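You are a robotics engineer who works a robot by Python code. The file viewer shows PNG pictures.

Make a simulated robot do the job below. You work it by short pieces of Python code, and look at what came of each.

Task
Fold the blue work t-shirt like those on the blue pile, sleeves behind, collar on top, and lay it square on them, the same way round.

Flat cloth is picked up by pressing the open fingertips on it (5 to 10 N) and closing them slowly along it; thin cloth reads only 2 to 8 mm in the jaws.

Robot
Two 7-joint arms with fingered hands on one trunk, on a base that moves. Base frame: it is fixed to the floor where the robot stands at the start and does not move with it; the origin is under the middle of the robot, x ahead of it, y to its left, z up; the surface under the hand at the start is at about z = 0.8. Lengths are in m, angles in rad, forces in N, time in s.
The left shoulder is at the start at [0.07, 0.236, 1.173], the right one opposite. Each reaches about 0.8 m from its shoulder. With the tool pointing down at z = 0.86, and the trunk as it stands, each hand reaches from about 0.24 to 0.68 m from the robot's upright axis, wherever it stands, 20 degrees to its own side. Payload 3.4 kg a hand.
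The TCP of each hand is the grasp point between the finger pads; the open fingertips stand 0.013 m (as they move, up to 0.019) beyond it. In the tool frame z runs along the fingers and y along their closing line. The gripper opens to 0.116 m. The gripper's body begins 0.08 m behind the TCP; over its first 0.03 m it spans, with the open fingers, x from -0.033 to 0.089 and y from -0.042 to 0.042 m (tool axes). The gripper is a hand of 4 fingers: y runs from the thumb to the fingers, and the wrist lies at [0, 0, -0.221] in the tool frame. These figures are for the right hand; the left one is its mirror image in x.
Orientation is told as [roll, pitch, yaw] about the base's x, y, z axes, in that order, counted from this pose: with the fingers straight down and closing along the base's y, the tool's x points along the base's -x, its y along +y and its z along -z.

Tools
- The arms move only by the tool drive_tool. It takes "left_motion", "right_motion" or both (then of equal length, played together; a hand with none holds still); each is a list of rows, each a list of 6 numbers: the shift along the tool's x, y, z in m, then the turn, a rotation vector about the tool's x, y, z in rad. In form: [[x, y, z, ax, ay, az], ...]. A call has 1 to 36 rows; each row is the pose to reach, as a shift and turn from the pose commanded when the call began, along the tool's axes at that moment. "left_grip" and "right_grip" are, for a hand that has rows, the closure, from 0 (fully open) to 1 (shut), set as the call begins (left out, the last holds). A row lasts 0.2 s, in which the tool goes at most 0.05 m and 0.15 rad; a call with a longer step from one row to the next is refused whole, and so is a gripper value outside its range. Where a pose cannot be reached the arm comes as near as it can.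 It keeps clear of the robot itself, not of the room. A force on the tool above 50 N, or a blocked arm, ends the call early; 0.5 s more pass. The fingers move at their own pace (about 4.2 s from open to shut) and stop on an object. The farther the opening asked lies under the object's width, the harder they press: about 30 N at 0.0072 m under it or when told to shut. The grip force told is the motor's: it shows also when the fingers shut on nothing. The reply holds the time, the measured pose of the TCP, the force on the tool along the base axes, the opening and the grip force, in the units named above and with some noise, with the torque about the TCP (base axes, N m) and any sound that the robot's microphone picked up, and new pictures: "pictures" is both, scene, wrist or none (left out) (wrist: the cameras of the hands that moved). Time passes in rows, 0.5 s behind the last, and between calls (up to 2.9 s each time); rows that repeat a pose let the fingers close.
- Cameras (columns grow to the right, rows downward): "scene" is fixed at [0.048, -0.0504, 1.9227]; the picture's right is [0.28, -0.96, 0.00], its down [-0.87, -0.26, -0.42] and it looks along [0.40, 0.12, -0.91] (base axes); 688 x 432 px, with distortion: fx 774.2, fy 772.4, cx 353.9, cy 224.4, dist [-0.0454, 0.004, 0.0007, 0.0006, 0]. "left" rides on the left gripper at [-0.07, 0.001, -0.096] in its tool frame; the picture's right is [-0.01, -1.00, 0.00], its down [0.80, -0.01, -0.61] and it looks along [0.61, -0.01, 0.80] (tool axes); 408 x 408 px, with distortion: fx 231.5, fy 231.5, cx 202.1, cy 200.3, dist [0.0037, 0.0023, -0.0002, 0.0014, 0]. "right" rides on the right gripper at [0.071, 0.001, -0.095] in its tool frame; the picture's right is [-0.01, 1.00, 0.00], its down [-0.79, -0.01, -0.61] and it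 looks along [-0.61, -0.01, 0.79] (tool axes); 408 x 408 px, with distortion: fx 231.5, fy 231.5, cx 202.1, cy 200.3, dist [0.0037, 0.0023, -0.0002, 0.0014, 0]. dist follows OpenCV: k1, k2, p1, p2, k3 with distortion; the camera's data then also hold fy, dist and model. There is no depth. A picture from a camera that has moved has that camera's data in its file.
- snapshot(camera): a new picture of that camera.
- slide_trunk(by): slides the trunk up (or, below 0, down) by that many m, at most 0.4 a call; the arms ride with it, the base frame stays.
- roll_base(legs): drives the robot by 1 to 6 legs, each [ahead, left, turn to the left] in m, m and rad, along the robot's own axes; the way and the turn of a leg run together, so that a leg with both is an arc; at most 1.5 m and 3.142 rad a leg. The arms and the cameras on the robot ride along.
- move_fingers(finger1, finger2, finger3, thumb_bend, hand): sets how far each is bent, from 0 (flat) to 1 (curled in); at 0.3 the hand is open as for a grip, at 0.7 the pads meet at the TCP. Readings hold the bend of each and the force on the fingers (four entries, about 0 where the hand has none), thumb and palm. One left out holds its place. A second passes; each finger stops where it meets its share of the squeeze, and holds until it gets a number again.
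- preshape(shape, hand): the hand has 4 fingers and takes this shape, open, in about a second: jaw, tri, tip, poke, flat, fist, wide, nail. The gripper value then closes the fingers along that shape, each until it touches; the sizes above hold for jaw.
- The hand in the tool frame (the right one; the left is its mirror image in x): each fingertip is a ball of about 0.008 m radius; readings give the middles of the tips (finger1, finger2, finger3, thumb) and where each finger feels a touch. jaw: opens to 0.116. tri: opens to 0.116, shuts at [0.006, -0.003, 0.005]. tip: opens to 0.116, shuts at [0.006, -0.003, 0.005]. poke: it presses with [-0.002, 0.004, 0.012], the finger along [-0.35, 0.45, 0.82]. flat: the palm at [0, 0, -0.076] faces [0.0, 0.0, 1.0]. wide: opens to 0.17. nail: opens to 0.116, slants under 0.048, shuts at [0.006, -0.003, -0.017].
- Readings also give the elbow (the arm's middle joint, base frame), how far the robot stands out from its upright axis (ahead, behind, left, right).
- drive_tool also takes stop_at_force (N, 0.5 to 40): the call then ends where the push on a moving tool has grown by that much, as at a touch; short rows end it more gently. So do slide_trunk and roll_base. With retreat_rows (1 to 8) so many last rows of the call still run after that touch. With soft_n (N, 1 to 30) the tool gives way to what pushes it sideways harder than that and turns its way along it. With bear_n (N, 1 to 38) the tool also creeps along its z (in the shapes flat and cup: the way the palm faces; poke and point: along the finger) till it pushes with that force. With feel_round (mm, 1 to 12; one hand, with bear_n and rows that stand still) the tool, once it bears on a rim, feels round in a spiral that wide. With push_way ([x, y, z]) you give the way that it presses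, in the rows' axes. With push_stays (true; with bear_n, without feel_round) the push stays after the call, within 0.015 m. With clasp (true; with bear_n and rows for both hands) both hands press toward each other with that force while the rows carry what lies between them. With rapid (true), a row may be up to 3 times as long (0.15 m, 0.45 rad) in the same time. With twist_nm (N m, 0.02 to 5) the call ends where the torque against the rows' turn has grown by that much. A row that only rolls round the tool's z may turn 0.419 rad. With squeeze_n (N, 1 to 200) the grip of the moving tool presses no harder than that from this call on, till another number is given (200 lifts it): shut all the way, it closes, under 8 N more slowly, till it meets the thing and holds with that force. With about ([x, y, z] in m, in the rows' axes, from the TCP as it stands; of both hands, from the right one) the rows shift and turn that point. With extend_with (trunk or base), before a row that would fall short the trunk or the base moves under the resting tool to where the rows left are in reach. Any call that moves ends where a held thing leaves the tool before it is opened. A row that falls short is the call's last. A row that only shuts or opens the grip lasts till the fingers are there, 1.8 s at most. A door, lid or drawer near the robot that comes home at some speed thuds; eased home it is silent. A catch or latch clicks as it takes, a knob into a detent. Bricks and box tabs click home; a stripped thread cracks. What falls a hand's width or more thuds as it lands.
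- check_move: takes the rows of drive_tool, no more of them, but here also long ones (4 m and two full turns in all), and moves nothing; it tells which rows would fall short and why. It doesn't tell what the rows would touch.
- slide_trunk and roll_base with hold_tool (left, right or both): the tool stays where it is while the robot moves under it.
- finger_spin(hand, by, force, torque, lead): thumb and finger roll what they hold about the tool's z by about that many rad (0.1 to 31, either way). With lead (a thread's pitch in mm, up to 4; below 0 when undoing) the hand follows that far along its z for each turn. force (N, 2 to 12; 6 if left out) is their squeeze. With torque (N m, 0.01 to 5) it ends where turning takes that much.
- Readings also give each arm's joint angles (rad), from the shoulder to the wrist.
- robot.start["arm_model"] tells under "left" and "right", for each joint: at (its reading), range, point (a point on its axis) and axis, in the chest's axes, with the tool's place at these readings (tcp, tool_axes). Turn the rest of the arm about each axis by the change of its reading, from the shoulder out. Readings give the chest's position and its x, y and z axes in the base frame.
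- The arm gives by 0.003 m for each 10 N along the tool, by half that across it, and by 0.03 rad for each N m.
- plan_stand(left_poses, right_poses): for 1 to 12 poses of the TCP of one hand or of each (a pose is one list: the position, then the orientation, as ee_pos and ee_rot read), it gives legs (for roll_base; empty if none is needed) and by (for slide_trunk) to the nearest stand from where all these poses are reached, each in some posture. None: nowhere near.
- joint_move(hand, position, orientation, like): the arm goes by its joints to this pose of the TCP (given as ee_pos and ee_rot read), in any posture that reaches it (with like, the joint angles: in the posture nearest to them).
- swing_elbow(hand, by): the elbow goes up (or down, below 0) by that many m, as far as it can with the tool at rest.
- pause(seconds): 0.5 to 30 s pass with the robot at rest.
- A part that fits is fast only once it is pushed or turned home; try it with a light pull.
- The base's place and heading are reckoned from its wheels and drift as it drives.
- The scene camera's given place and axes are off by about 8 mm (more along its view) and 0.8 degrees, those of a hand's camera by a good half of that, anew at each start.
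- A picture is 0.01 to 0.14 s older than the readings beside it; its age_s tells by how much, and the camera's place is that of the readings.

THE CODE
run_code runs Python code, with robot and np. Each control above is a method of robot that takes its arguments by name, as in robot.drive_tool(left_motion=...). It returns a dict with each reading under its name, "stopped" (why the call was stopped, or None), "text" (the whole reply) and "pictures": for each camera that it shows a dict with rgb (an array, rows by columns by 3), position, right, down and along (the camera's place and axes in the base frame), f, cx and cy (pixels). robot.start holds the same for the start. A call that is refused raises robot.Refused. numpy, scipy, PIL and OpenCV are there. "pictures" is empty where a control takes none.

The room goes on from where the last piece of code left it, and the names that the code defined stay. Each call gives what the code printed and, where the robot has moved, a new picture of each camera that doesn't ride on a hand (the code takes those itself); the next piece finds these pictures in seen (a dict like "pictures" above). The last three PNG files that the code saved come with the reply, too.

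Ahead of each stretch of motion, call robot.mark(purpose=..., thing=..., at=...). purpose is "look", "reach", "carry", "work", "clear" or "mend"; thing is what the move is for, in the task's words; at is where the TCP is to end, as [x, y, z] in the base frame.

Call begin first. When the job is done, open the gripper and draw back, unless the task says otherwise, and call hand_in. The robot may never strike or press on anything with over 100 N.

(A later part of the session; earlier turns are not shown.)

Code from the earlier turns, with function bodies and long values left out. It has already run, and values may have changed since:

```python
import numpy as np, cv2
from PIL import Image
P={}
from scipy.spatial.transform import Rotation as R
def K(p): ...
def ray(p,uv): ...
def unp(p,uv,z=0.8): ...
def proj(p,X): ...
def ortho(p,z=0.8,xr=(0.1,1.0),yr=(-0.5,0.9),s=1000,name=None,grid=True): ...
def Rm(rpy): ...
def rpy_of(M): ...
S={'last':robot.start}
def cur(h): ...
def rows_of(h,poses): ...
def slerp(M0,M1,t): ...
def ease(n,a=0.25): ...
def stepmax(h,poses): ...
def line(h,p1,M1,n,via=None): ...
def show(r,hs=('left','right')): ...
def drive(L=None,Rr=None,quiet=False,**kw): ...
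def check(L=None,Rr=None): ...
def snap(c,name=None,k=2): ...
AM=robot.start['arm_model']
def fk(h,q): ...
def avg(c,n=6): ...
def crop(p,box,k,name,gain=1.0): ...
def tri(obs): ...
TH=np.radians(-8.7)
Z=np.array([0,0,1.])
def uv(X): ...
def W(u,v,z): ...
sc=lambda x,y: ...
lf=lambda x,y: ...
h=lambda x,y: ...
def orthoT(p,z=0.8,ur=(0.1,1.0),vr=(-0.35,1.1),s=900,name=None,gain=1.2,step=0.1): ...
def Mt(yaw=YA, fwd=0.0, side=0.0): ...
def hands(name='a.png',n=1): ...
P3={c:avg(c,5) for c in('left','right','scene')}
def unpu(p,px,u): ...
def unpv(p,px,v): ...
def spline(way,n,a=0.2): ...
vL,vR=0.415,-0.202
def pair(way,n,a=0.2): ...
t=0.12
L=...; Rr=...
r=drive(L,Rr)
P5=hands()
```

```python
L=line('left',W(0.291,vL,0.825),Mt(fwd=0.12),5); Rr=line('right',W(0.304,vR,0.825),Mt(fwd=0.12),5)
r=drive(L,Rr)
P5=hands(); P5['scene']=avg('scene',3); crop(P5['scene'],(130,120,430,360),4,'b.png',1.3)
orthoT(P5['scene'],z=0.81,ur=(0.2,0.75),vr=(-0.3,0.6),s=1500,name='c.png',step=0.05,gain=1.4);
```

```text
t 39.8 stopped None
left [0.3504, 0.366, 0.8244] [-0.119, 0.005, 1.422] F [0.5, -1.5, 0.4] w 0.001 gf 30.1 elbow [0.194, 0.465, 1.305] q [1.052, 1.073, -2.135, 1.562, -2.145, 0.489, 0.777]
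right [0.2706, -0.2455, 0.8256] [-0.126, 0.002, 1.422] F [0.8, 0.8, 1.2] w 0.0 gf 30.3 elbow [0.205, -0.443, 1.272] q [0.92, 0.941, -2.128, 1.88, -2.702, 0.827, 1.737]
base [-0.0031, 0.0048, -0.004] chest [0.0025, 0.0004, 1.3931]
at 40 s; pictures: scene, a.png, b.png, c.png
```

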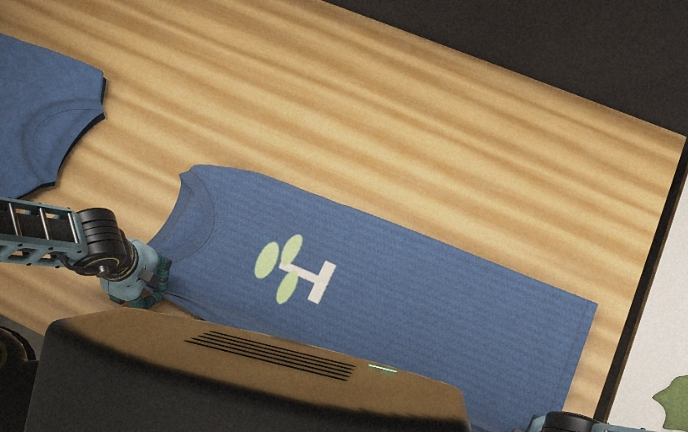

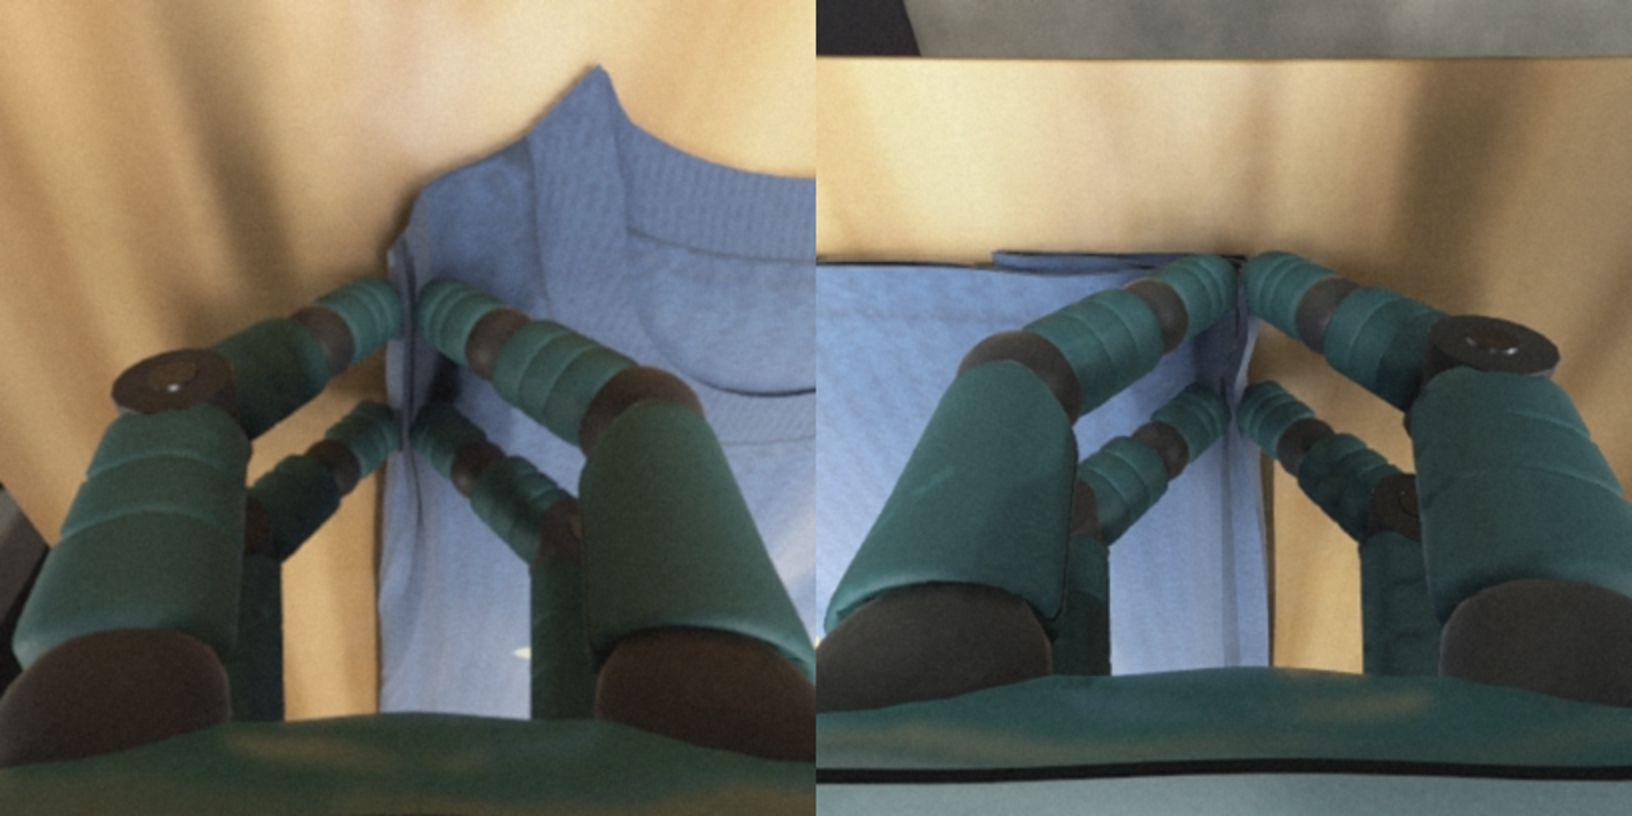

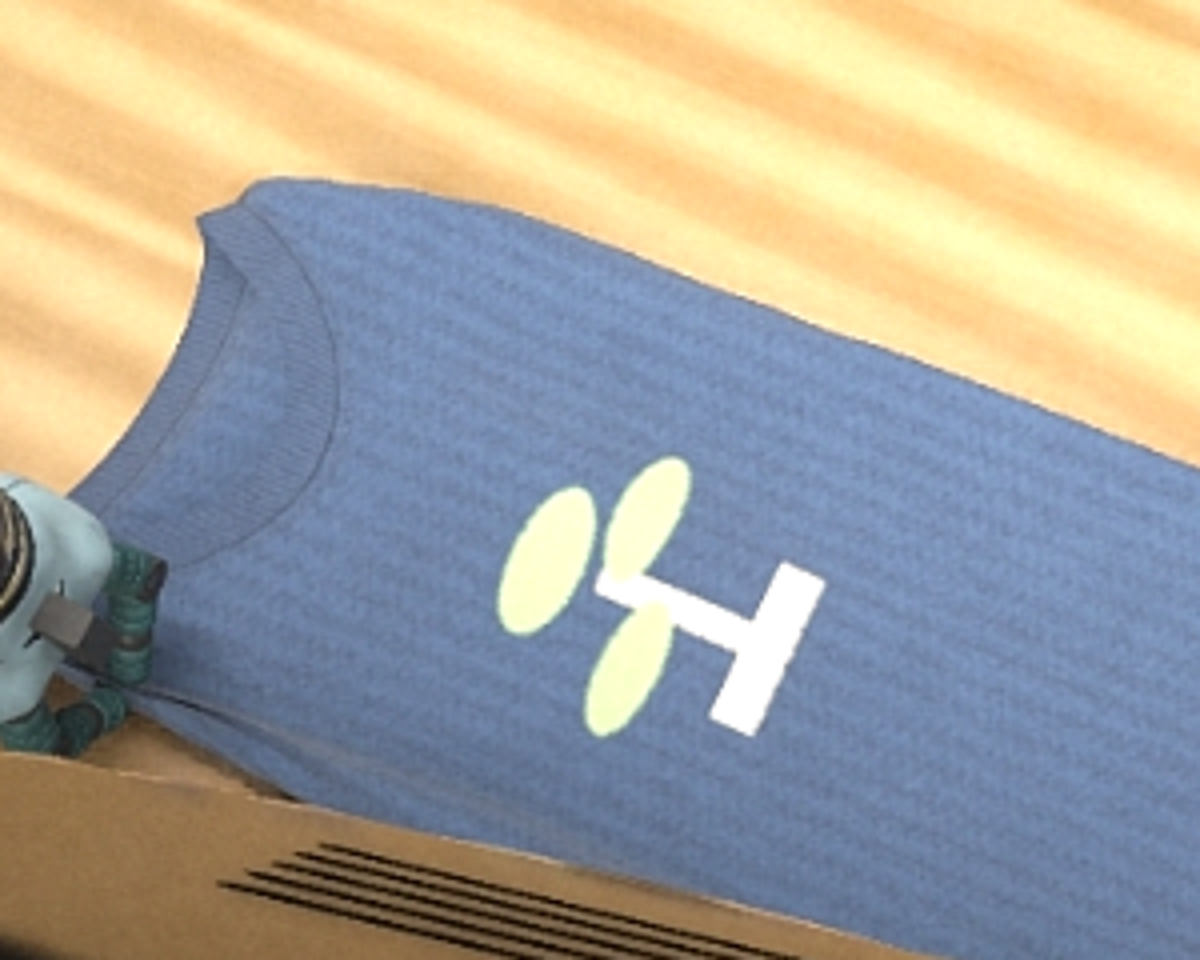

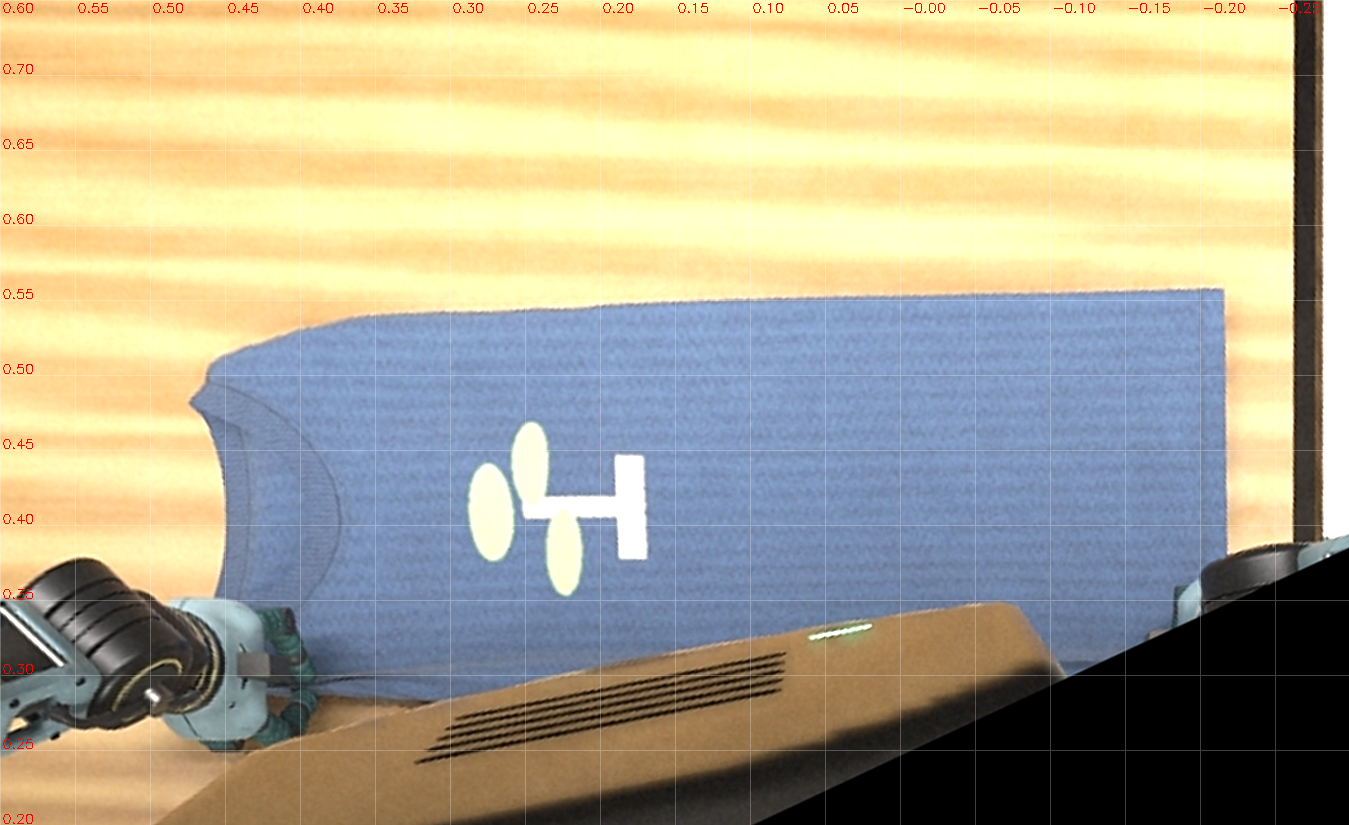

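```python
Y0=TH+np.radians(1.4)
def hold(hn,n): return [cur(hn)]*n
def line2(hn,p1,M1,n,via,rot0=0.2):
    out=line(hn,p1,M1,n,via); M0=cur(hn)[1]; ts=ease(n)
    return [(p,slerp(M0,M1,np.clip((t-rot0)/(1-rot0),0,1))) for (p,_),t in zip(out,ts)]
gL=W(0.511,0.110,1.075); gR=W(0.319,0.105,1.075)
L=hold('left',3)+line2('left',gL,Mt(Y0),20,[cur('left')[0]+Z*0.2]); Rr=hold('right',3)+line2('right',gR,Mt(Y0),20,[cur('right')[0]+Z*0.2])
print(stepmax('left',L),stepmax('right',Rr)); r=check(L,Rr)
```

```text
(np.float64(0.03916258247804869), np.float64(0.11848394668826819)) (np.float64(0.03238886494547246), np.float64(0.1185038128791536))
right hand would fall short: row 23 (row 23: joint 6, 7 at its end (1 is at the shoulder); short by 0.01 m and 0.035 rad; another posture of the arm reaches the last pose; with extend_with the robot looks for a place from which the rows are in reach)
left fingertips at the last pose, as now bent (base frame): [[0.541, 0.036, 1.069], [0.504, 0.042, 1.069], [0.501, 0.025, 1.069], [0.539, 0.02, 1.07]]
right fingertips at the last pose, as now bent (base frame): [[0.313, 0.067, 1.07], [0.351, 0.062, 1.069], [0.349, 0.045, 1.07], [0.312, 0.051, 1.07]]
at 40 s; pictures: scene
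```

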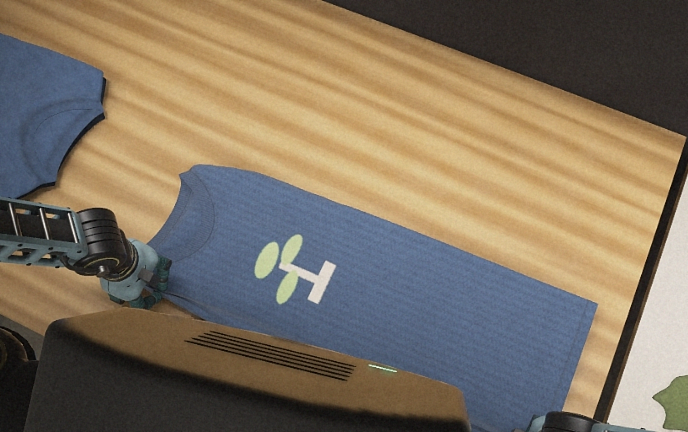

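```python
RG={h_:np.array(AM[h_]['range']) for h_ in('left','right')}
_A={h_:(np.array([np.array(a)/np.linalg.norm(a) for a in AM[h_]['axis']]),np.array(AM[h_]['point']),np.array(AM[h_]['at']),np.array(AM[h_]['tcp']),np.array(AM[h_]['tool_axes']).T) for h_ in RG}
def rod(a,t):
    Kx=np.array([[0,-a[2],a[1]],[a[2],0,-a[0]],[-a[1],a[0],0]]); return np.eye(3)+np.sin(t)*Kx+(1-np.cos(t))*Kx@Kx
def fkj(h_,q):
    ax,pt,at,tcp,TA=_A[h_]; Rr_=np.eye(3); t=np.zeros(3); P_=np.zeros((7,3)); A_=np.zeros((7,3))
    for i in range(7):
        P_[i]=Rr_@pt[i]+t; A_[i]=Rr_@ax[i]; Ri=rod(ax[i],q[i]-at[i]); t=Rr_@(pt[i]-Ri@pt[i])+t; Rr_=Rr_@Ri
    p=Rr_@tcp+t; J=np.vstack([np.cross(A_,p-P_).T,A_.T]); return p,Rr_@TA,P_,J
def ik(h_,p,M,q0,dz=None,it=60):
    # p,M in chest frame; dz: wanted elbow height above the middle of shoulder-wrist
    q=np.array(q0,float)
    for k in range(it):
        pc,Mc,P_,J=fkj(h_,q); e=np.r_[p-pc,R.from_matrix(M@Mc.T).as_rotvec()*0.3]; J=J*np.r_[1,1,1,.3,.3,.3][:,None]
        if dz is not None:
            Je=np.zeros(7); Je[:3]=np.cross(J[3:,:3].T/0.3,P_[3]-P_[:3])[:,2]
            J=np.vstack([J,0.1*Je]); e=np.r_[e,0.1*((P_[1,2]+P_[5,2])/2+dz-P_[3,2])]
        d=np.linalg.solve(J.T@J+1e-5*np.eye(7),J.T@e); d*=min(1,0.3/(np.abs(d).max()+1e-9)); q+=d; q[3]=max(q[3],0.2)
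        if np.abs(d).max()<1e-4: break
    pc,Mc,P_,J=fkj(h_,q); return q,np.linalg.norm(p-pc),P_
def tochest(p,M,b):
    bu,bv,psi,zc=b; Rb=R.from_euler('z',psi+TH).as_matrix(); o=W(bu,bv,zc)+Rb@np.array([0.005,0,0])
    return Rb.T@(p-o),Rb.T@M,Rb,o
def test(h_,p,M,b,q0,dz=0.03):
    pc,Mc,Rb,o=tochest(p,M,b); q,e,P_=ik(h_,pc,Mc,q0,dz)
    mg=np.minimum(q-RG[h_][:,0],RG[h_][:,1]-q)
    print(' ',h_,'err %.3f'%e,'q',q.round(2),'margin %.2f j%d'%(mg.min(),mg.argmin()+1),'d %.3f'%np.linalg.norm(P_[5]-P_[1]),'elbow',uv(Rb@P_[3]+o).round(2)); return q
qL0=AM['left']['at'];qR0=AM['right']['at']
for b in [(-0.004,0.004,0.148,1.19),(-0.004,0.004,0.148,1.25),(-0.004,0.12,0.148,1.19),(-0.004,0.2,0.148,1.19),(-0.004,0.2,0.0,1.19)]:
    print('pinch',b)
    test('left',W(0.511,0.11,0.82),Mt(Y0),b,qL0)
    for dz in (-0.05,0.03,0.1): test('right',W(0.319,0.105,0.82),Mt(Y0),b,qR0,dz)
YE=TH+np.pi
qLe=[1.7,1.1,-2.1,1.2,-1.5,1.1,1.5];qRe=[1.9,0.5,-2.1,1.2,-1.2,1.2,0]
for b in [(0,0.585,0.925,1.22),(0,0.6,0.85,1.22),(-0.03,0.62,0.9,1.22),(0.0,0.6,1.0,1.22)]:
    print('lay',b)
    for v,z,s in [(0.65,1.19,0.0),(0.82,1.0,0.15),(0.995,0.85,0.3)]:
        test('left',W(0.365,v,z),Mt(YE,side=s),b,qLe); test('right',W(0.555,v,z),Mt(YE,side=s),b,qRe)
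```

```text
pinch (-0.004, 0.004, 0.148, 1.19)
  left err 0.000 q [ 1.44  0.15 -1.88  1.12 -1.54  1.22 -0.71] margin 0.55 j2 d 0.520 elbow [0.3  0.3  1.15]
  right err 0.000 q [ 1.1   0.16 -1.62  1.73 -2.04  1.53  3.29] margin -0.29 j7 d 0.418 elbow [ 0.35 -0.2   1.07]
  right err 0.000 q [ 1.44  0.09 -1.92  1.73 -1.76  1.24  3.39] margin -0.39 j7 d 0.418 elbow [ 0.37 -0.18  1.15]
  right err 0.000 q [ 1.72 -0.06 -2.17  1.73 -1.5   0.95  3.41] margin -0.41 j7 d 0.418 elbow [ 0.36 -0.14  1.22]
pinch (-0.004, 0.004, 0.148, 1.25)
  left err 0.000 q [ 1.33  0.07 -1.96  0.94 -1.53  1.11 -0.78] margin 0.47 j2 d 0.540 elbow [0.3  0.28 1.18]
  right err 0.000 q [ 0.98  0.14 -1.66  1.61 -2.16  1.44  3.23] margin -0.23 j7 d 0.443 elbow [ 0.33 -0.19  1.1 ]
  right err 0.000 q [ 1.34  0.04 -2.02  1.61 -1.84  1.14  3.37] margin -0.37 j7 d 0.443 elbow [ 0.36 -0.17  1.18]
  right err 0.000 q [ 1.62 -0.15 -2.3   1.61 -1.53  0.83  3.41] margin -0.41 j7 d 0.443 elbow [ 0.36 -0.12  1.25]
pinch (-0.004, 0.12, 0.148, 1.19)
  left err 0.000 q [ 1.45 -0.29 -2.06  0.7  -1.29  1.19 -0.73] margin 0.11 j2 d 0.562 elbow [0.3  0.3  1.15]
  right err 0.000 q [ 1.03  0.59 -1.58  2.11 -2.11  1.54  3.23] margin -0.23 j7 d 0.336 elbow [ 0.33 -0.2   1.07]
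  right err 0.000 q [ 1.43  0.52 -1.96  2.11 -1.92  1.25  3.37] margin -0.36 j7 d 0.336 elbow [ 0.36 -0.18  1.15]
  right err 0.000 q [ 1.73  0.36 -2.23  2.11 -1.76  0.98  3.45] margin -0.45 j7 d 0.336 elbow [ 0.37 -0.14  1.22]
pinch (-0.004, 0.2, 0.148, 1.19)
  left err 0.017 q [ 1.48 -0.76 -3.24  0.36  0.04  1.11 -0.94] margin -0.68 j3 d 0.578 elbow [0.25 0.29 1.14]
  right err 0.000 q [ 0.84  0.9  -1.41  2.29 -2.18  1.54  3.05] margin -0.05 j7 d 0.293 elbow [ 0.28 -0.2   1.07]
  right err 0.000 q [ 1.4   0.85 -1.97  2.29 -2.02  1.26  3.22] margin -0.22 j7 d 0.293 elbow [ 0.32 -0.18  1.15]
  right err 0.000 q [ 1.77  0.68 -2.34  2.29 -1.9   0.99  3.34] margin -0.34 j7 d 0.293 elbow [ 0.35 -0.14  1.22]
pinch (-0.004, 0.2, 0.0, 1.19)
  left err 0.000 q [ 1.45 -0.37 -2.19  0.57 -1.13  1.18 -0.66] margin 0.03 j2 d 0.570 elbow [0.31 0.31 1.15]
  right err 0.000 q [ 0.98  0.71 -1.52  2.16 -2.12  1.54  2.99] margin 0.01 j7 d 0.324 elbow [ 0.26 -0.19  1.07]
  right err 0.000 q [ 1.42  0.65 -1.95  2.16 -1.94  1.25  3.14] margin -0.13 j7 d 0.324 elbow [ 0.3  -0.18  1.15]
  right err 0.000 q [ 1.74  0.49 -2.26  2.16 -1.8   0.98  3.23] margin -0.23 j7 d 0.324 elbow [ 0.32 -0.15  1.22]
lay (0, 0.585, 0.925, 1.22)
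  left err 0.000 q [ 2.26 -0.68 -1.47  0.72 -0.96  1.73  2.12] margin -0.28 j2 d 0.561 elbow [0.1  0.79 1.35]
  right err 0.000 q [ 3.15  1.13 -2.84  1.8  -1.06  1.74 -0.3 ] margin -0.27 j3 d 0.404 elbow [0.44 0.37 1.35]
  left err 0.000 q [ 1.7  -0.3  -1.71  1.19 -1.51  1.53  2.13] margin 0.10 j2 d 0.510 elbow [0.09 0.92 1.25]
  right err 0.000 q [ 1.81  1.06 -1.89  1.66 -1.45  1.31 -0.07] margin 0.68 j3 d 0.432 elbow [0.51 0.49 1.25]
  left err 0.000 q [ 1.42 -0.24 -2.01  0.81 -1.7   1.24  1.8 ] margin 0.16 j2 d 0.553 elbow [0.08 0.93 1.17]
  right err 0.000 q [ 1.42  0.35 -1.96  0.72 -1.21  0.89 -0.36] margin 0.60 j3 d 0.560 elbow [0.44 0.67 1.17]
lay (0, 0.6, 0.85, 1.22)
  left err 0.000 q [ 2.2  -0.62 -1.43  0.8  -1.03  1.74  2.23] margin -0.22 j2 d 0.554 elbow [0.12 0.81 1.35]
  right err 0.000 q [ 2.95  1.12 -2.64  1.77 -1.07  1.74 -0.32] margin -0.08 j3 d 0.411 elbow [0.44 0.38 1.35]
  left err 0.000 q [ 1.7  -0.22 -1.7   1.3  -1.53  1.55  2.23] margin 0.18 j2 d 0.495 elbow [0.11 0.95 1.25]
  right err 0.000 q [ 1.78  0.98 -1.86  1.63 -1.44  1.31 -0.1 ] margin 0.70 j6 d 0.439 elbow [0.5  0.49 1.25]
  left err 0.000 q [ 1.42 -0.09 -1.94  1.01 -1.81  1.29  1.93] margin 0.31 j2 d 0.533 elbow [0.08 0.98 1.17]
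  right err 0.000 q [ 1.43  0.23 -2.05  0.64 -1.1   0.89 -0.43] margin 0.52 j3 d 0.566 elbow [0.43 0.67 1.17]
lay (-0.03, 0.62, 0.9, 1.22)
  left err 0.058 q [ 2.39 -1.08 -2.34  0.2  -0.04  1.87  1.89] margin -0.68 j2 d 0.580 elbow [0.08 0.74 1.29]
  right err 0.000 q [ 3.2   1.12 -2.94  1.72 -1.08  1.74 -0.45] margin -0.38 j3 d 0.421 elbow [0.4  0.39 1.35]
  left err 0.000 q [ 1.72 -0.46 -1.75  0.98 -1.46  1.52  2.1 ] margin -0.06 j2 d 0.536 elbow [0.09 0.91 1.25]
  right err 0.000 q [ 1.84  1.11 -1.92  1.63 -1.43  1.31 -0.19] margin 0.64 j3 d 0.439 elbow [0.47 0.5  1.25]
  left err 0.000 q [ 1.43 -0.42 -2.17  0.6  -1.5   1.21  1.77] margin -0.01 j2 d 0.568 elbow [0.08 0.93 1.17]
  right err 0.000 q [ 1.42  0.42 -1.94  0.75 -1.21  0.9  -0.43] margin 0.63 j3 d 0.558 elbow [0.43 0.68 1.17]
lay (0.0, 0.6, 1.0, 1.22)
  left err 0.000 q [ 2.61 -0.89 -1.92  0.47 -0.26  1.7   1.89] margin -0.49 j2 d 0.575 elbow [0.08 0.74 1.35]
  right err 0.000 q [ 3.56  1.08 -3.26  1.87 -1.04  1.74 -0.35] margin -0.69 j3 d 0.389 elbow [0.43 0.38 1.35]
  left err 0.000 q [ 1.71 -0.44 -1.72  1.08 -1.49  1.52  2.08] margin -0.04 j2 d 0.524 elbow [0.09 0.91 1.25]
  right err 0.000 q [ 1.95  1.25 -2.02  1.79 -1.47  1.31 -0.06] margin 0.55 j3 d 0.407 elbow [0.51 0.49 1.25]
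  left err 0.000 q [ 1.42 -0.43 -2.13  0.64 -1.55  1.2   1.73] margin -0.02 j2 d 0.566 elbow [0.08 0.91 1.17]
  right err 0.000 q [ 1.39  0.62 -1.82  1.02 -1.45  0.9  -0.2 ] margin 0.75 j3 d 0.532 elbow [0.48 0.66 1.17]
at 40 s; pictures: none, as the robot has not moved
```

```python
def marg(h_,p,M,b,q0,dz=0.03):
    pc,Mc,Rb,o=tochest(p,M,b); q,e,P_=ik(h_,pc,Mc,q0,dz,it=40)
    mg=np.minimum(q-RG[h_][:,0],RG[h_][:,1]-q); mg[3]=min(mg[3]-0.3,RG[h_][3,1]-q[3])
    return (mg.min() if e<0.002 else -1),mg.argmin()+1,uv(Rb@P_[3]+o),q
for bu in (-0.004,-0.04):
  for bv in (0.12,0.2,0.28):
    for psi in (-0.2,-0.35,-0.5):
        b=(bu,bv,psi,1.19)
        a=marg('left',W(0.511,0.11,0.82),Mt(Y0),b,qL0); c=marg('right',W(0.319,0.105,0.82),Mt(Y0),b,qR0)
        b=(bu,bv,psi,1.42)
        a2=marg('left',W(0.511,0.11,1.2),Mt(Y0),b,qL0); c2=marg('right',W(0.319,0.105,1.2),Mt(Y0),b,qR0)
        print(b[:3],'L %.2f j%d R %.2f j%d | up L %.2f j%d R %.2f j%d'%(a[0],a[1],c[0],c[1],a2[0],a2[1],c2[0],c2[1]))
im=np.hstack([P3['left']['rgb'][:,:140],P3['right']['rgb'][:,270:]])
Image.fromarray((255*(im/255.)**0.55).astype(np.uint8)).resize((im.shape[1]*3,im.shape[0]*3),Image.BICUBIC).save('a.png')
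im=P['left']['rgb'][180:380,180:380]
Image.fromarray((255*(im/255.)**0.55).astype(np.uint8)).resize((800,800),Image.BICUBIC).save('b.png')
```

```text
(-0.004, 0.12, -0.2) L 0.72 j3 R -0.10 j7 | up L 0.55 j6 R -0.09 j7
(-0.004, 0.12, -0.35) L 0.63 j4 R 0.03 j7 | up L 0.50 j4 R 0.03 j7
(-0.004, 0.12, -0.5) L 0.46 j4 R 0.15 j2 | up L 0.32 j4 R 0.15 j7
(-0.004, 0.2, -0.2) L 0.51 j2 R 0.00 j7 | up L 0.55 j6 R 0.02 j7
(-0.004, 0.2, -0.35) L 0.72 j3 R 0.12 j7 | up L 0.55 j6 R 0.12 j7
(-0.004, 0.2, -0.5) L 0.67 j4 R 0.24 j7 | up L 0.53 j4 R 0.24 j7
(-0.004, 0.28, -0.2) L 0.01 j2 R 0.13 j4 | up L 0.22 j2 R -0.01 j4
(-0.004, 0.28, -0.35) L 0.45 j2 R 0.28 j4 | up L 0.55 j2 R 0.14 j4
(-0.004, 0.28, -0.5) L 0.72 j3 R 0.39 j7 | up L 0.55 j6 R 0.30 j4
(-0.04, 0.12, -0.2) L 0.71 j3 R 0.03 j7 | up L 0.55 j6 R 0.02 j7
(-0.04, 0.12, -0.35) L 0.76 j3 R 0.16 j7 | up L 0.55 j6 R 0.14 j7
(-0.04, 0.12, -0.5) L 0.61 j4 R 0.09 j2 | up L 0.48 j4 R 0.16 j2
(-0.04, 0.2, -0.2) L 0.40 j2 R 0.11 j7 | up L 0.51 j2 R 0.12 j7
(-0.04, 0.2, -0.35) L 0.71 j3 R 0.23 j7 | up L 0.55 j6 R 0.23 j7
(-0.04, 0.2, -0.5) L 0.76 j3 R 0.35 j2 | up L 0.55 j6 R 0.35 j7
(-0.04, 0.28, -0.2) L -1.00 j3 R 0.27 j4 | up L -0.48 j3 R 0.14 j4
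(-0.04, 0.28, -0.35) L 0.32 j4 R 0.37 j7 | up L 0.47 j2 R 0.30 j4
(-0.04, 0.28, -0.5) L 0.70 j3 R 0.49 j7 | up L 0.55 j6 R 0.47 j4
at 40 s; pictures: a.png, b.png
```

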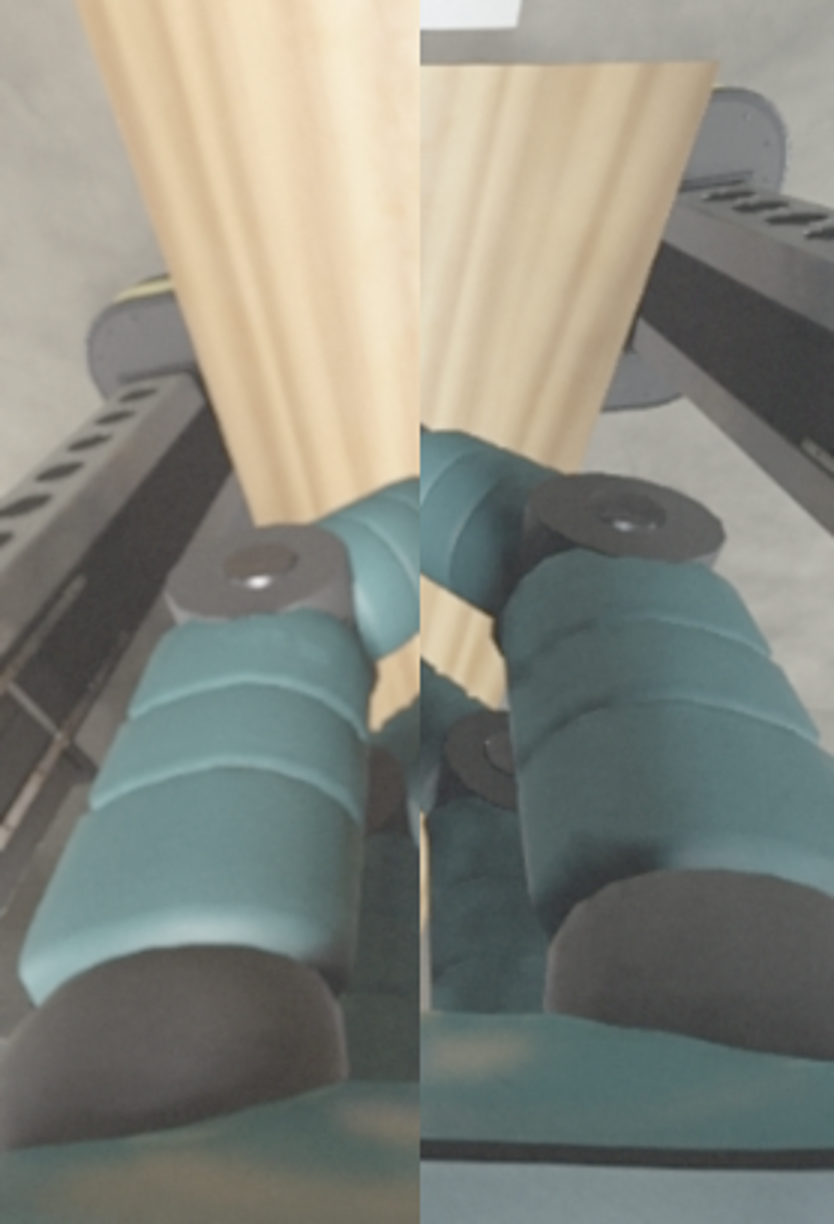

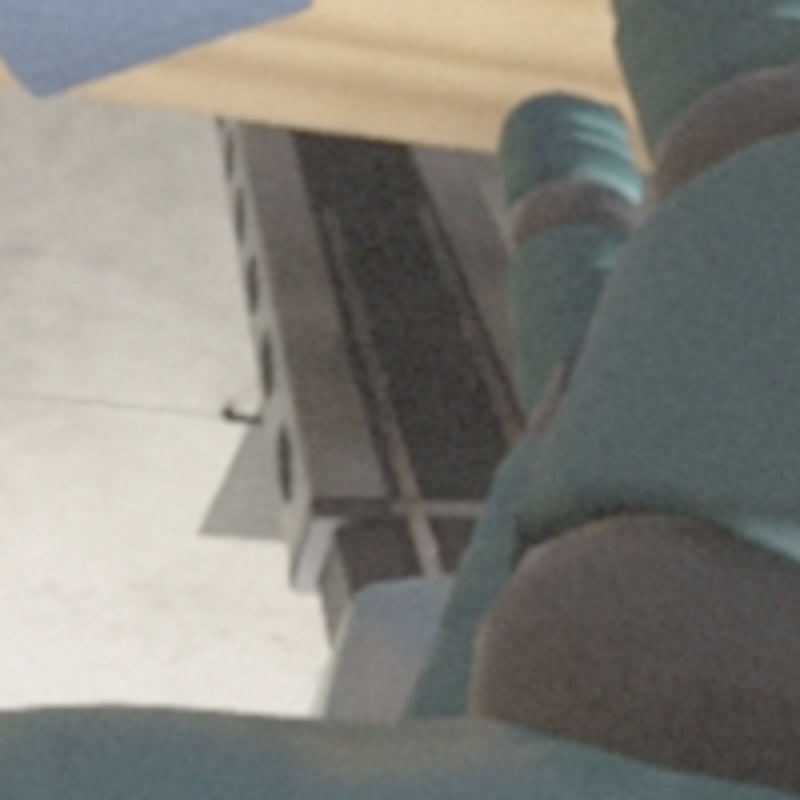

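```python
def az(p,px):
    d=ray(p,px)[:,:2]; d/=np.linalg.norm(d,axis=1)[:,None]; print('   az',np.degrees(np.arctan2(d[:,1],d[:,0])).round(1)); d=d.mean(0); return np.array(p['position'][:2]),d/np.linalg.norm(d)
def isect(*ls):
    A=np.zeros((2,2));b=np.zeros(2)
    for o,d in ls: Q=np.eye(2)-np.outer(d,d);A+=Q;b+=Q@o
    return np.linalg.solve(A,b)
rc=lambda x,y:(270+(x-420)/3,y/3); lc=lambda x,y:(x/3,y/3); l0=lambda x,y:(180+x/4,180+y/4)
LF=[az(P3['left'],[lc(195,378),lc(0,565)]),az(P3['right'],[rc(690,400),rc(834,535)]),az(P['left'],[l0(240,125),l0(312,500)])]
print('left front',isect(*LF),isect(*LF[:2]))
LR=[az(P3['left'],[lc(140,380),lc(0,470)]),az(P['left'],[l0(218,120),l0(290,570)])]; print('left rear',isect(*LR))
for nm,l in [('RF',az(P3['right'],[rc(680,195),rc(834,265)])),('RR',az(P3['right'],[rc(750,183),rc(834,205)]))]:
    o,d=l; print(nm,[ (o+d*(y-o[1])/d[1]).round(3) for y in(-0.08,-0.1,-0.12)])
print('base outline',unp(P3['left'],[lc(88,340),lc(170,275)],0.25).round(2),unp(P3['right'],[rc(787,140),rc(715,88),rc(690,398),rc(605,410)],0.25).round(2))
print('chest top',unp(P5['scene'],[h(248,614),h(915,772),h(100,650),h(935,850)],1.5).round(3))
```

```text
az [-149.3 -150.7]
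   az [135.1 135.3]
   az [-165.2 -165.5]
left front [-0.06468328  0.09946724] [-0.06453348  0.09917789]
   az [-153.7 -156. ]
   az [-167.1 -167.5]
left rear [-0.21041968  0.08888508]
   az [153.7 152.9]
   az [157.6 157.7]
RF [array([-0.133, -0.08 ]), array([-0.093, -0.1  ]), array([-0.053, -0.12 ])]
RR [array([-0.245, -0.08 ]), array([-0.196, -0.1  ]), array([-0.148, -0.12 ])]
base outline [[-0.18  0.18  0.25]
 [-0.02  0.24  0.25]] [[-0.19 -0.16  0.25]
 [-0.09 -0.23  0.25]
 [-0.16  0.19  0.25]
 [-0.03  0.2   0.25]]
chest top [[ 0.148  0.117  1.5  ]
 [ 0.158 -0.077  1.5  ]
 [ 0.126  0.154  1.5  ]
 [ 0.138 -0.087  1.5  ]]
at 40 s; pictures: none, as the robot has not moved
```

```python
res=[]
for bu in (0.0,0.04,0.08):
  for bv in (0.5,0.55,0.6):
    for psi in (0.7,0.85,1.0):
        b=(bu,bv,psi); out=[]
        for v,z,s,zc in [(0.65,1.19,0.0,1.39),(0.80,1.03,0.12,1.39),(0.80,1.03,0.12,1.2),(0.995,0.85,0.3,1.2),(0.995,0.85,0.3,1.3)]:
            a=marg('left',W(0.365,v,z),Mt(YE,side=s),b+(zc,),qLe); c=marg('right',W(0.555,v,z),Mt(YE,side=s),b+(zc,),qRe)
            out.append('L%5.2f/%d R%5.2f/%d e%.2f'%(a[0],a[1],c[0],c[1],a[2][1]))
        print(b,' | '.join(out))
```

```text
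(0.0, 0.5, 0.7) L 0.31/2 R 0.52/6 e0.86 | L 0.52/2 R 0.46/4 e0.90 | L 0.41/6 R 0.60/6 e0.92 | L 0.68/2 R-1.00/3 e0.94 | L 0.41/4 R-1.00/3 e0.89
(0.0, 0.5, 0.85) L 0.10/2 R 0.47/4 e0.83 | L 0.27/2 R 0.75/3 e0.87 | L 0.34/2 R 0.59/6 e0.88 | L 0.34/2 R-1.00/3 e0.88 | L-1.00/3 R-1.00/3 e0.81
(0.0, 0.5, 1.0) L-0.11/2 R 0.21/3 e0.79 | L-0.00/2 R 0.82/3 e0.82 | L 0.09/2 R 0.59/6 e0.83 | L-1.00/3 R-1.00/3 e0.80 | L-1.00/3 R-1.00/3 e0.79
(0.0, 0.55, 0.7) L 0.17/2 R 0.49/4 e0.87 | L 0.42/2 R 0.73/3 e0.93 | L 0.40/6 R 0.59/6 e0.95 | L 0.66/2 R-1.00/3 e0.98 | L 0.51/2 R-1.00/3 e0.95
(0.0, 0.55, 0.85) L-0.03/2 R 0.33/4 e0.84 | L 0.18/2 R 0.79/3 e0.90 | L 0.26/2 R 0.59/6 e0.91 | L 0.36/2 R-1.00/3 e0.94 | L 0.07/2 R-1.00/3 e0.87
(0.0, 0.55, 1.0) L-0.23/2 R 0.21/4 e0.81 | L-0.07/2 R 0.66/4 e0.85 | L 0.03/2 R 0.56/3 e0.87 | L-0.09/2 R 0.31/4 e0.85 | L-1.00/3 R-1.00/3 e0.82
(0.0, 0.6, 0.7) L 0.02/2 R 0.37/4 e0.88 | L 0.30/2 R 0.77/3 e0.96 | L 0.37/2 R 0.59/6 e0.97 | L 0.60/2 R-1.00/3 e1.02 | L 0.47/2 R-1.00/3 e0.99
(0.0, 0.6, 0.85) L-0.17/2 R-0.06/3 e0.85 | L 0.08/2 R 0.66/4 e0.92 | L 0.16/2 R 0.56/4 e0.94 | L 0.34/2 R 0.38/4 e0.98 | L 0.15/2 R-1.00/3 e0.93
(0.0, 0.6, 1.0) L-0.37/2 R 0.12/4 e0.82 | L-0.15/2 R 0.50/4 e0.88 | L-0.06/2 R 0.33/3 e0.90 | L 0.02/2 R 0.73/4 e0.92 | L-1.00/3 R 0.37/4 e0.85
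(0.04, 0.5, 0.7) L 0.41/2 R 0.49/4 e0.88 | L 0.63/4 R 0.70/3 e0.93 | L 0.40/6 R 0.60/6 e0.94 | L 0.69/6 R-1.00/3 e0.96 | L 0.66/3 R-1.00/3 e0.93
(0.04, 0.5, 0.85) L 0.22/2 R 0.32/4 e0.86 | L 0.42/2 R 0.76/3 e0.90 | L 0.41/6 R 0.59/6 e0.91 | L 0.56/2 R-1.00/3 e0.92 | L 0.39/2 R-1.00/3 e0.88
(0.04, 0.5, 1.0) L 0.04/2 R 0.18/3 e0.82 | L 0.19/2 R 0.71/4 e0.86 | L 0.27/2 R 0.59/6 e0.87 | L 0.23/2 R-1.00/3 e0.87 | L-1.00/3 R-1.00/3 e0.80
(0.04, 0.55, 0.7) L 0.27/2 R 0.33/4 e0.90 | L 0.54/2 R 0.75/3 e0.96 | L 0.39/6 R 0.59/6 e0.97 | L 0.64/6 R-1.00/3 e1.01 | L 0.65/3 R-1.00/3 e0.98
(0.04, 0.55, 0.85) L 0.09/2 R 0.18/4 e0.87 | L 0.33/2 R 0.69/4 e0.93 | L 0.40/2 R 0.59/4 e0.94 | L 0.55/2 R-0.53/3 e0.97 | L 0.41/2 R-1.00/3 e0.94
(0.04, 0.55, 1.0) L-0.08/2 R 0.06/4 e0.84 | L 0.12/2 R 0.52/4 e0.89 | L 0.19/2 R 0.42/4 e0.91 | L 0.27/2 R 0.57/4 e0.93 | L 0.01/2 R-0.27/3 e0.87
(0.04, 0.6, 0.7) L 0.11/2 R 0.21/4 e0.91 | L 0.41/2 R 0.69/4 e0.98 | L 0.38/6 R 0.58/4 e0.99 | L 0.60/6 R 0.15/4 e1.05 | L 0.62/3 R-1.00/3 e1.02
(0.04, 0.6, 0.85) L-0.06/2 R-0.25/3 e0.88 | L 0.21/2 R 0.51/4 e0.95 | L 0.28/2 R 0.41/4 e0.97 | L 0.50/2 R 0.63/4 e1.01 | L 0.38/2 R 0.19/4 e0.98
(0.04, 0.6, 1.0) L-0.22/2 R-0.04/4 e0.86 | L 0.02/2 R 0.36/4 e0.92 | L 0.09/2 R 0.26/4 e0.93 | L 0.25/2 R 0.77/3 e0.97 | L 0.09/2 R 0.61/4 e0.93
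(0.08, 0.5, 0.7) L 0.34/4 R 0.35/4 e0.90 | L 0.44/4 R 0.72/3 e0.95 | L 0.34/4 R 0.59/6 e0.96 | L 0.67/6 R-1.00/3 e0.98 | L 0.70/3 R-1.00/3 e0.96
(0.08, 0.5, 0.85) L 0.33/2 R 0.19/4 e0.88 | L 0.55/2 R 0.76/3 e0.92 | L 0.40/6 R 0.59/6 e0.93 | L 0.70/6 R-1.00/3 e0.95 | L 0.60/2 R-1.00/3 e0.92
(0.08, 0.5, 1.0) L 0.16/2 R 0.05/4 e0.85 | L 0.34/2 R 0.58/4 e0.89 | L 0.41/2 R 0.48/4 e0.90 | L 0.46/2 R 0.27/4 e0.91 | L 0.28/2 R-1.00/3 e0.87
(0.08, 0.55, 0.7) L 0.28/7 R 0.19/4 e0.92 | L 0.43/4 R 0.74/3 e0.98 | L 0.32/4 R 0.59/6 e0.99 | L 0.56/4 R-1.00/3 e1.03 | L 0.66/3 R-1.00/3 e1.00
(0.08, 0.55, 0.85) L 0.19/2 R 0.05/4 e0.90 | L 0.45/2 R 0.56/4 e0.95 | L 0.39/6 R 0.46/4 e0.96 | L 0.65/6 R 0.39/4 e1.00 | L 0.59/2 R-1.00/3 e0.97
(0.08, 0.55, 1.0) L 0.03/2 R-0.08/4 e0.87 | L 0.25/2 R 0.40/4 e0.92 | L 0.32/2 R 0.29/4 e0.93 | L 0.45/2 R 0.73/3 e0.96 | L 0.32/2 R 0.40/4 e0.93
(0.08, 0.6, 0.7) L 0.18/2 R 0.06/4 e0.93 | L 0.40/7 R 0.55/4 e1.00 | L 0.34/4 R 0.45/4 e1.01 | L 0.49/4 R 0.46/2 e1.07 | L 0.62/3 R-1.00/3 e1.04
(0.08, 0.6, 0.85) L 0.03/2 R-0.37/3 e0.91 | L 0.32/2 R 0.38/4 e0.98 | L 0.38/6 R 0.28/4 e0.99 | L 0.61/6 R 0.72/3 e1.04 | L 0.54/2 R 0.48/4 e1.01
(0.08, 0.6, 1.0) L-0.11/2 R-0.18/4 e0.89 | L 0.15/2 R 0.24/4 e0.95 | L 0.22/2 R 0.13/4 e0.96 | L 0.42/2 R 0.77/3 e1.00 | L 0.30/2 R 0.74/3 e0.97
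at 40 s; pictures: none, as the robot has not moved
```

```python
def basepose():
    x,y,hd=S['last']['robot x, y, heading']; return np.array([x,y,0.]),hd
def rel(p,M,b):
    # pose that rides to (p,M) when the base goes from here to b=(u,v,psi)
    o0,h0=basepose(); o1=W(b[0],b[1],0); h1=b[2]+TH; Rz=R.from_euler('z',h0-h1).as_matrix()
    return o0+Rz@(p-o1),Rz@M
def leg_to(b):
    o0,h0=basepose(); d=R.from_euler('z',-h0).apply(W(b[0],b[1],0)-o0)[:2]; t=b[2]+TH-h0
    Vm=np.eye(2) if abs(t)<1e-4 else np.array([[np.sin(t),-(1-np.cos(t))],[1-np.cos(t),np.sin(t)]])/t
    return [float(x) for x in np.r_[np.linalg.solve(Vm,d),t]]
B1=(-0.025,0.27,-0.45)
pL,ML=rel(W(0.511,0.110,1.075),Mt(Y0),B1); pR,MR=rel(W(0.319,0.105,1.075),Mt(Y0),B1)
print(pL,pR,rpy_of(ML),leg_to(B1))
L=hold('left',3)+line2('left',pL,ML,16,[cur('left')[0]+Z*0.2]); Rr=hold('right',3)+line2('right',pR,MR,16,[cur('right')[0]+Z*0.2])
print(stepmax('left',L),stepmax('right',Rr)); r=check(L,Rr)
if 'short' not in r['text']:
    robot.mark(purpose='clear',thing='the blue work t-shirt: let go of the side fold',at=pL.tolist())
    r=drive(L,Rr,left_grip=0.55,right_grip=0.55)
    P6=hands(); P6['scene']=avg('scene',3)
    orthoT(P6['scene'],z=0.81,ur=(0.2,0.75),vr=(-0.3,0.6),s=1500,name='c.png',step=0.05,gain=1.4);
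```

```text
[0.54948599 0.09166035 1.075     ] [0.37842428 0.00432828 1.075     ] [0.         0.         0.47043461] [-0.061878005117849695, 0.26341056156552106, -0.5978436449235067]
(np.float64(0.04410956294733266), np.float64(0.09141101807279811)) (np.float64(0.03597411344449465), np.float64(0.09147254782701338))
every row is in reach
left fingertips at the last pose, as now bent (base frame): [[0.562, 0.107, 1.069], [0.528, 0.091, 1.069], [0.536, 0.075, 1.069], [0.57, 0.093, 1.07]]
right fingertips at the last pose, as now bent (base frame): [[0.356, 0.004, 1.07], [0.391, 0.021, 1.069], [0.398, 0.005, 1.07], [0.364, -0.01, 1.07]]
t 44.8 stopped None
left [0.5492, 0.0907, 1.0748] [0.002, 0.002, 0.468] F [-0.3, -0.1, -0.3] w 0.053 gf 0.0 elbow [0.337, 0.299, 1.375] q [1.529, 0.332, -1.82, 1.218, -1.517, 1.312, -0.22]
right [0.3784, 0.0037, 1.0749] [0.005, 0.0, 0.473] F [-0.2, -0.6, -0.1] w 0.053 gf 0.0 elbow [0.326, -0.298, 1.3141] q [1.274, 0.332, -1.576, 1.827, -1.869, 1.539, 2.599]
base [-0.0031, 0.0048, -0.004] chest [0.0046, 0.0002, 1.3928]
at 45 s; pictures: scene, a.png, c.png
```

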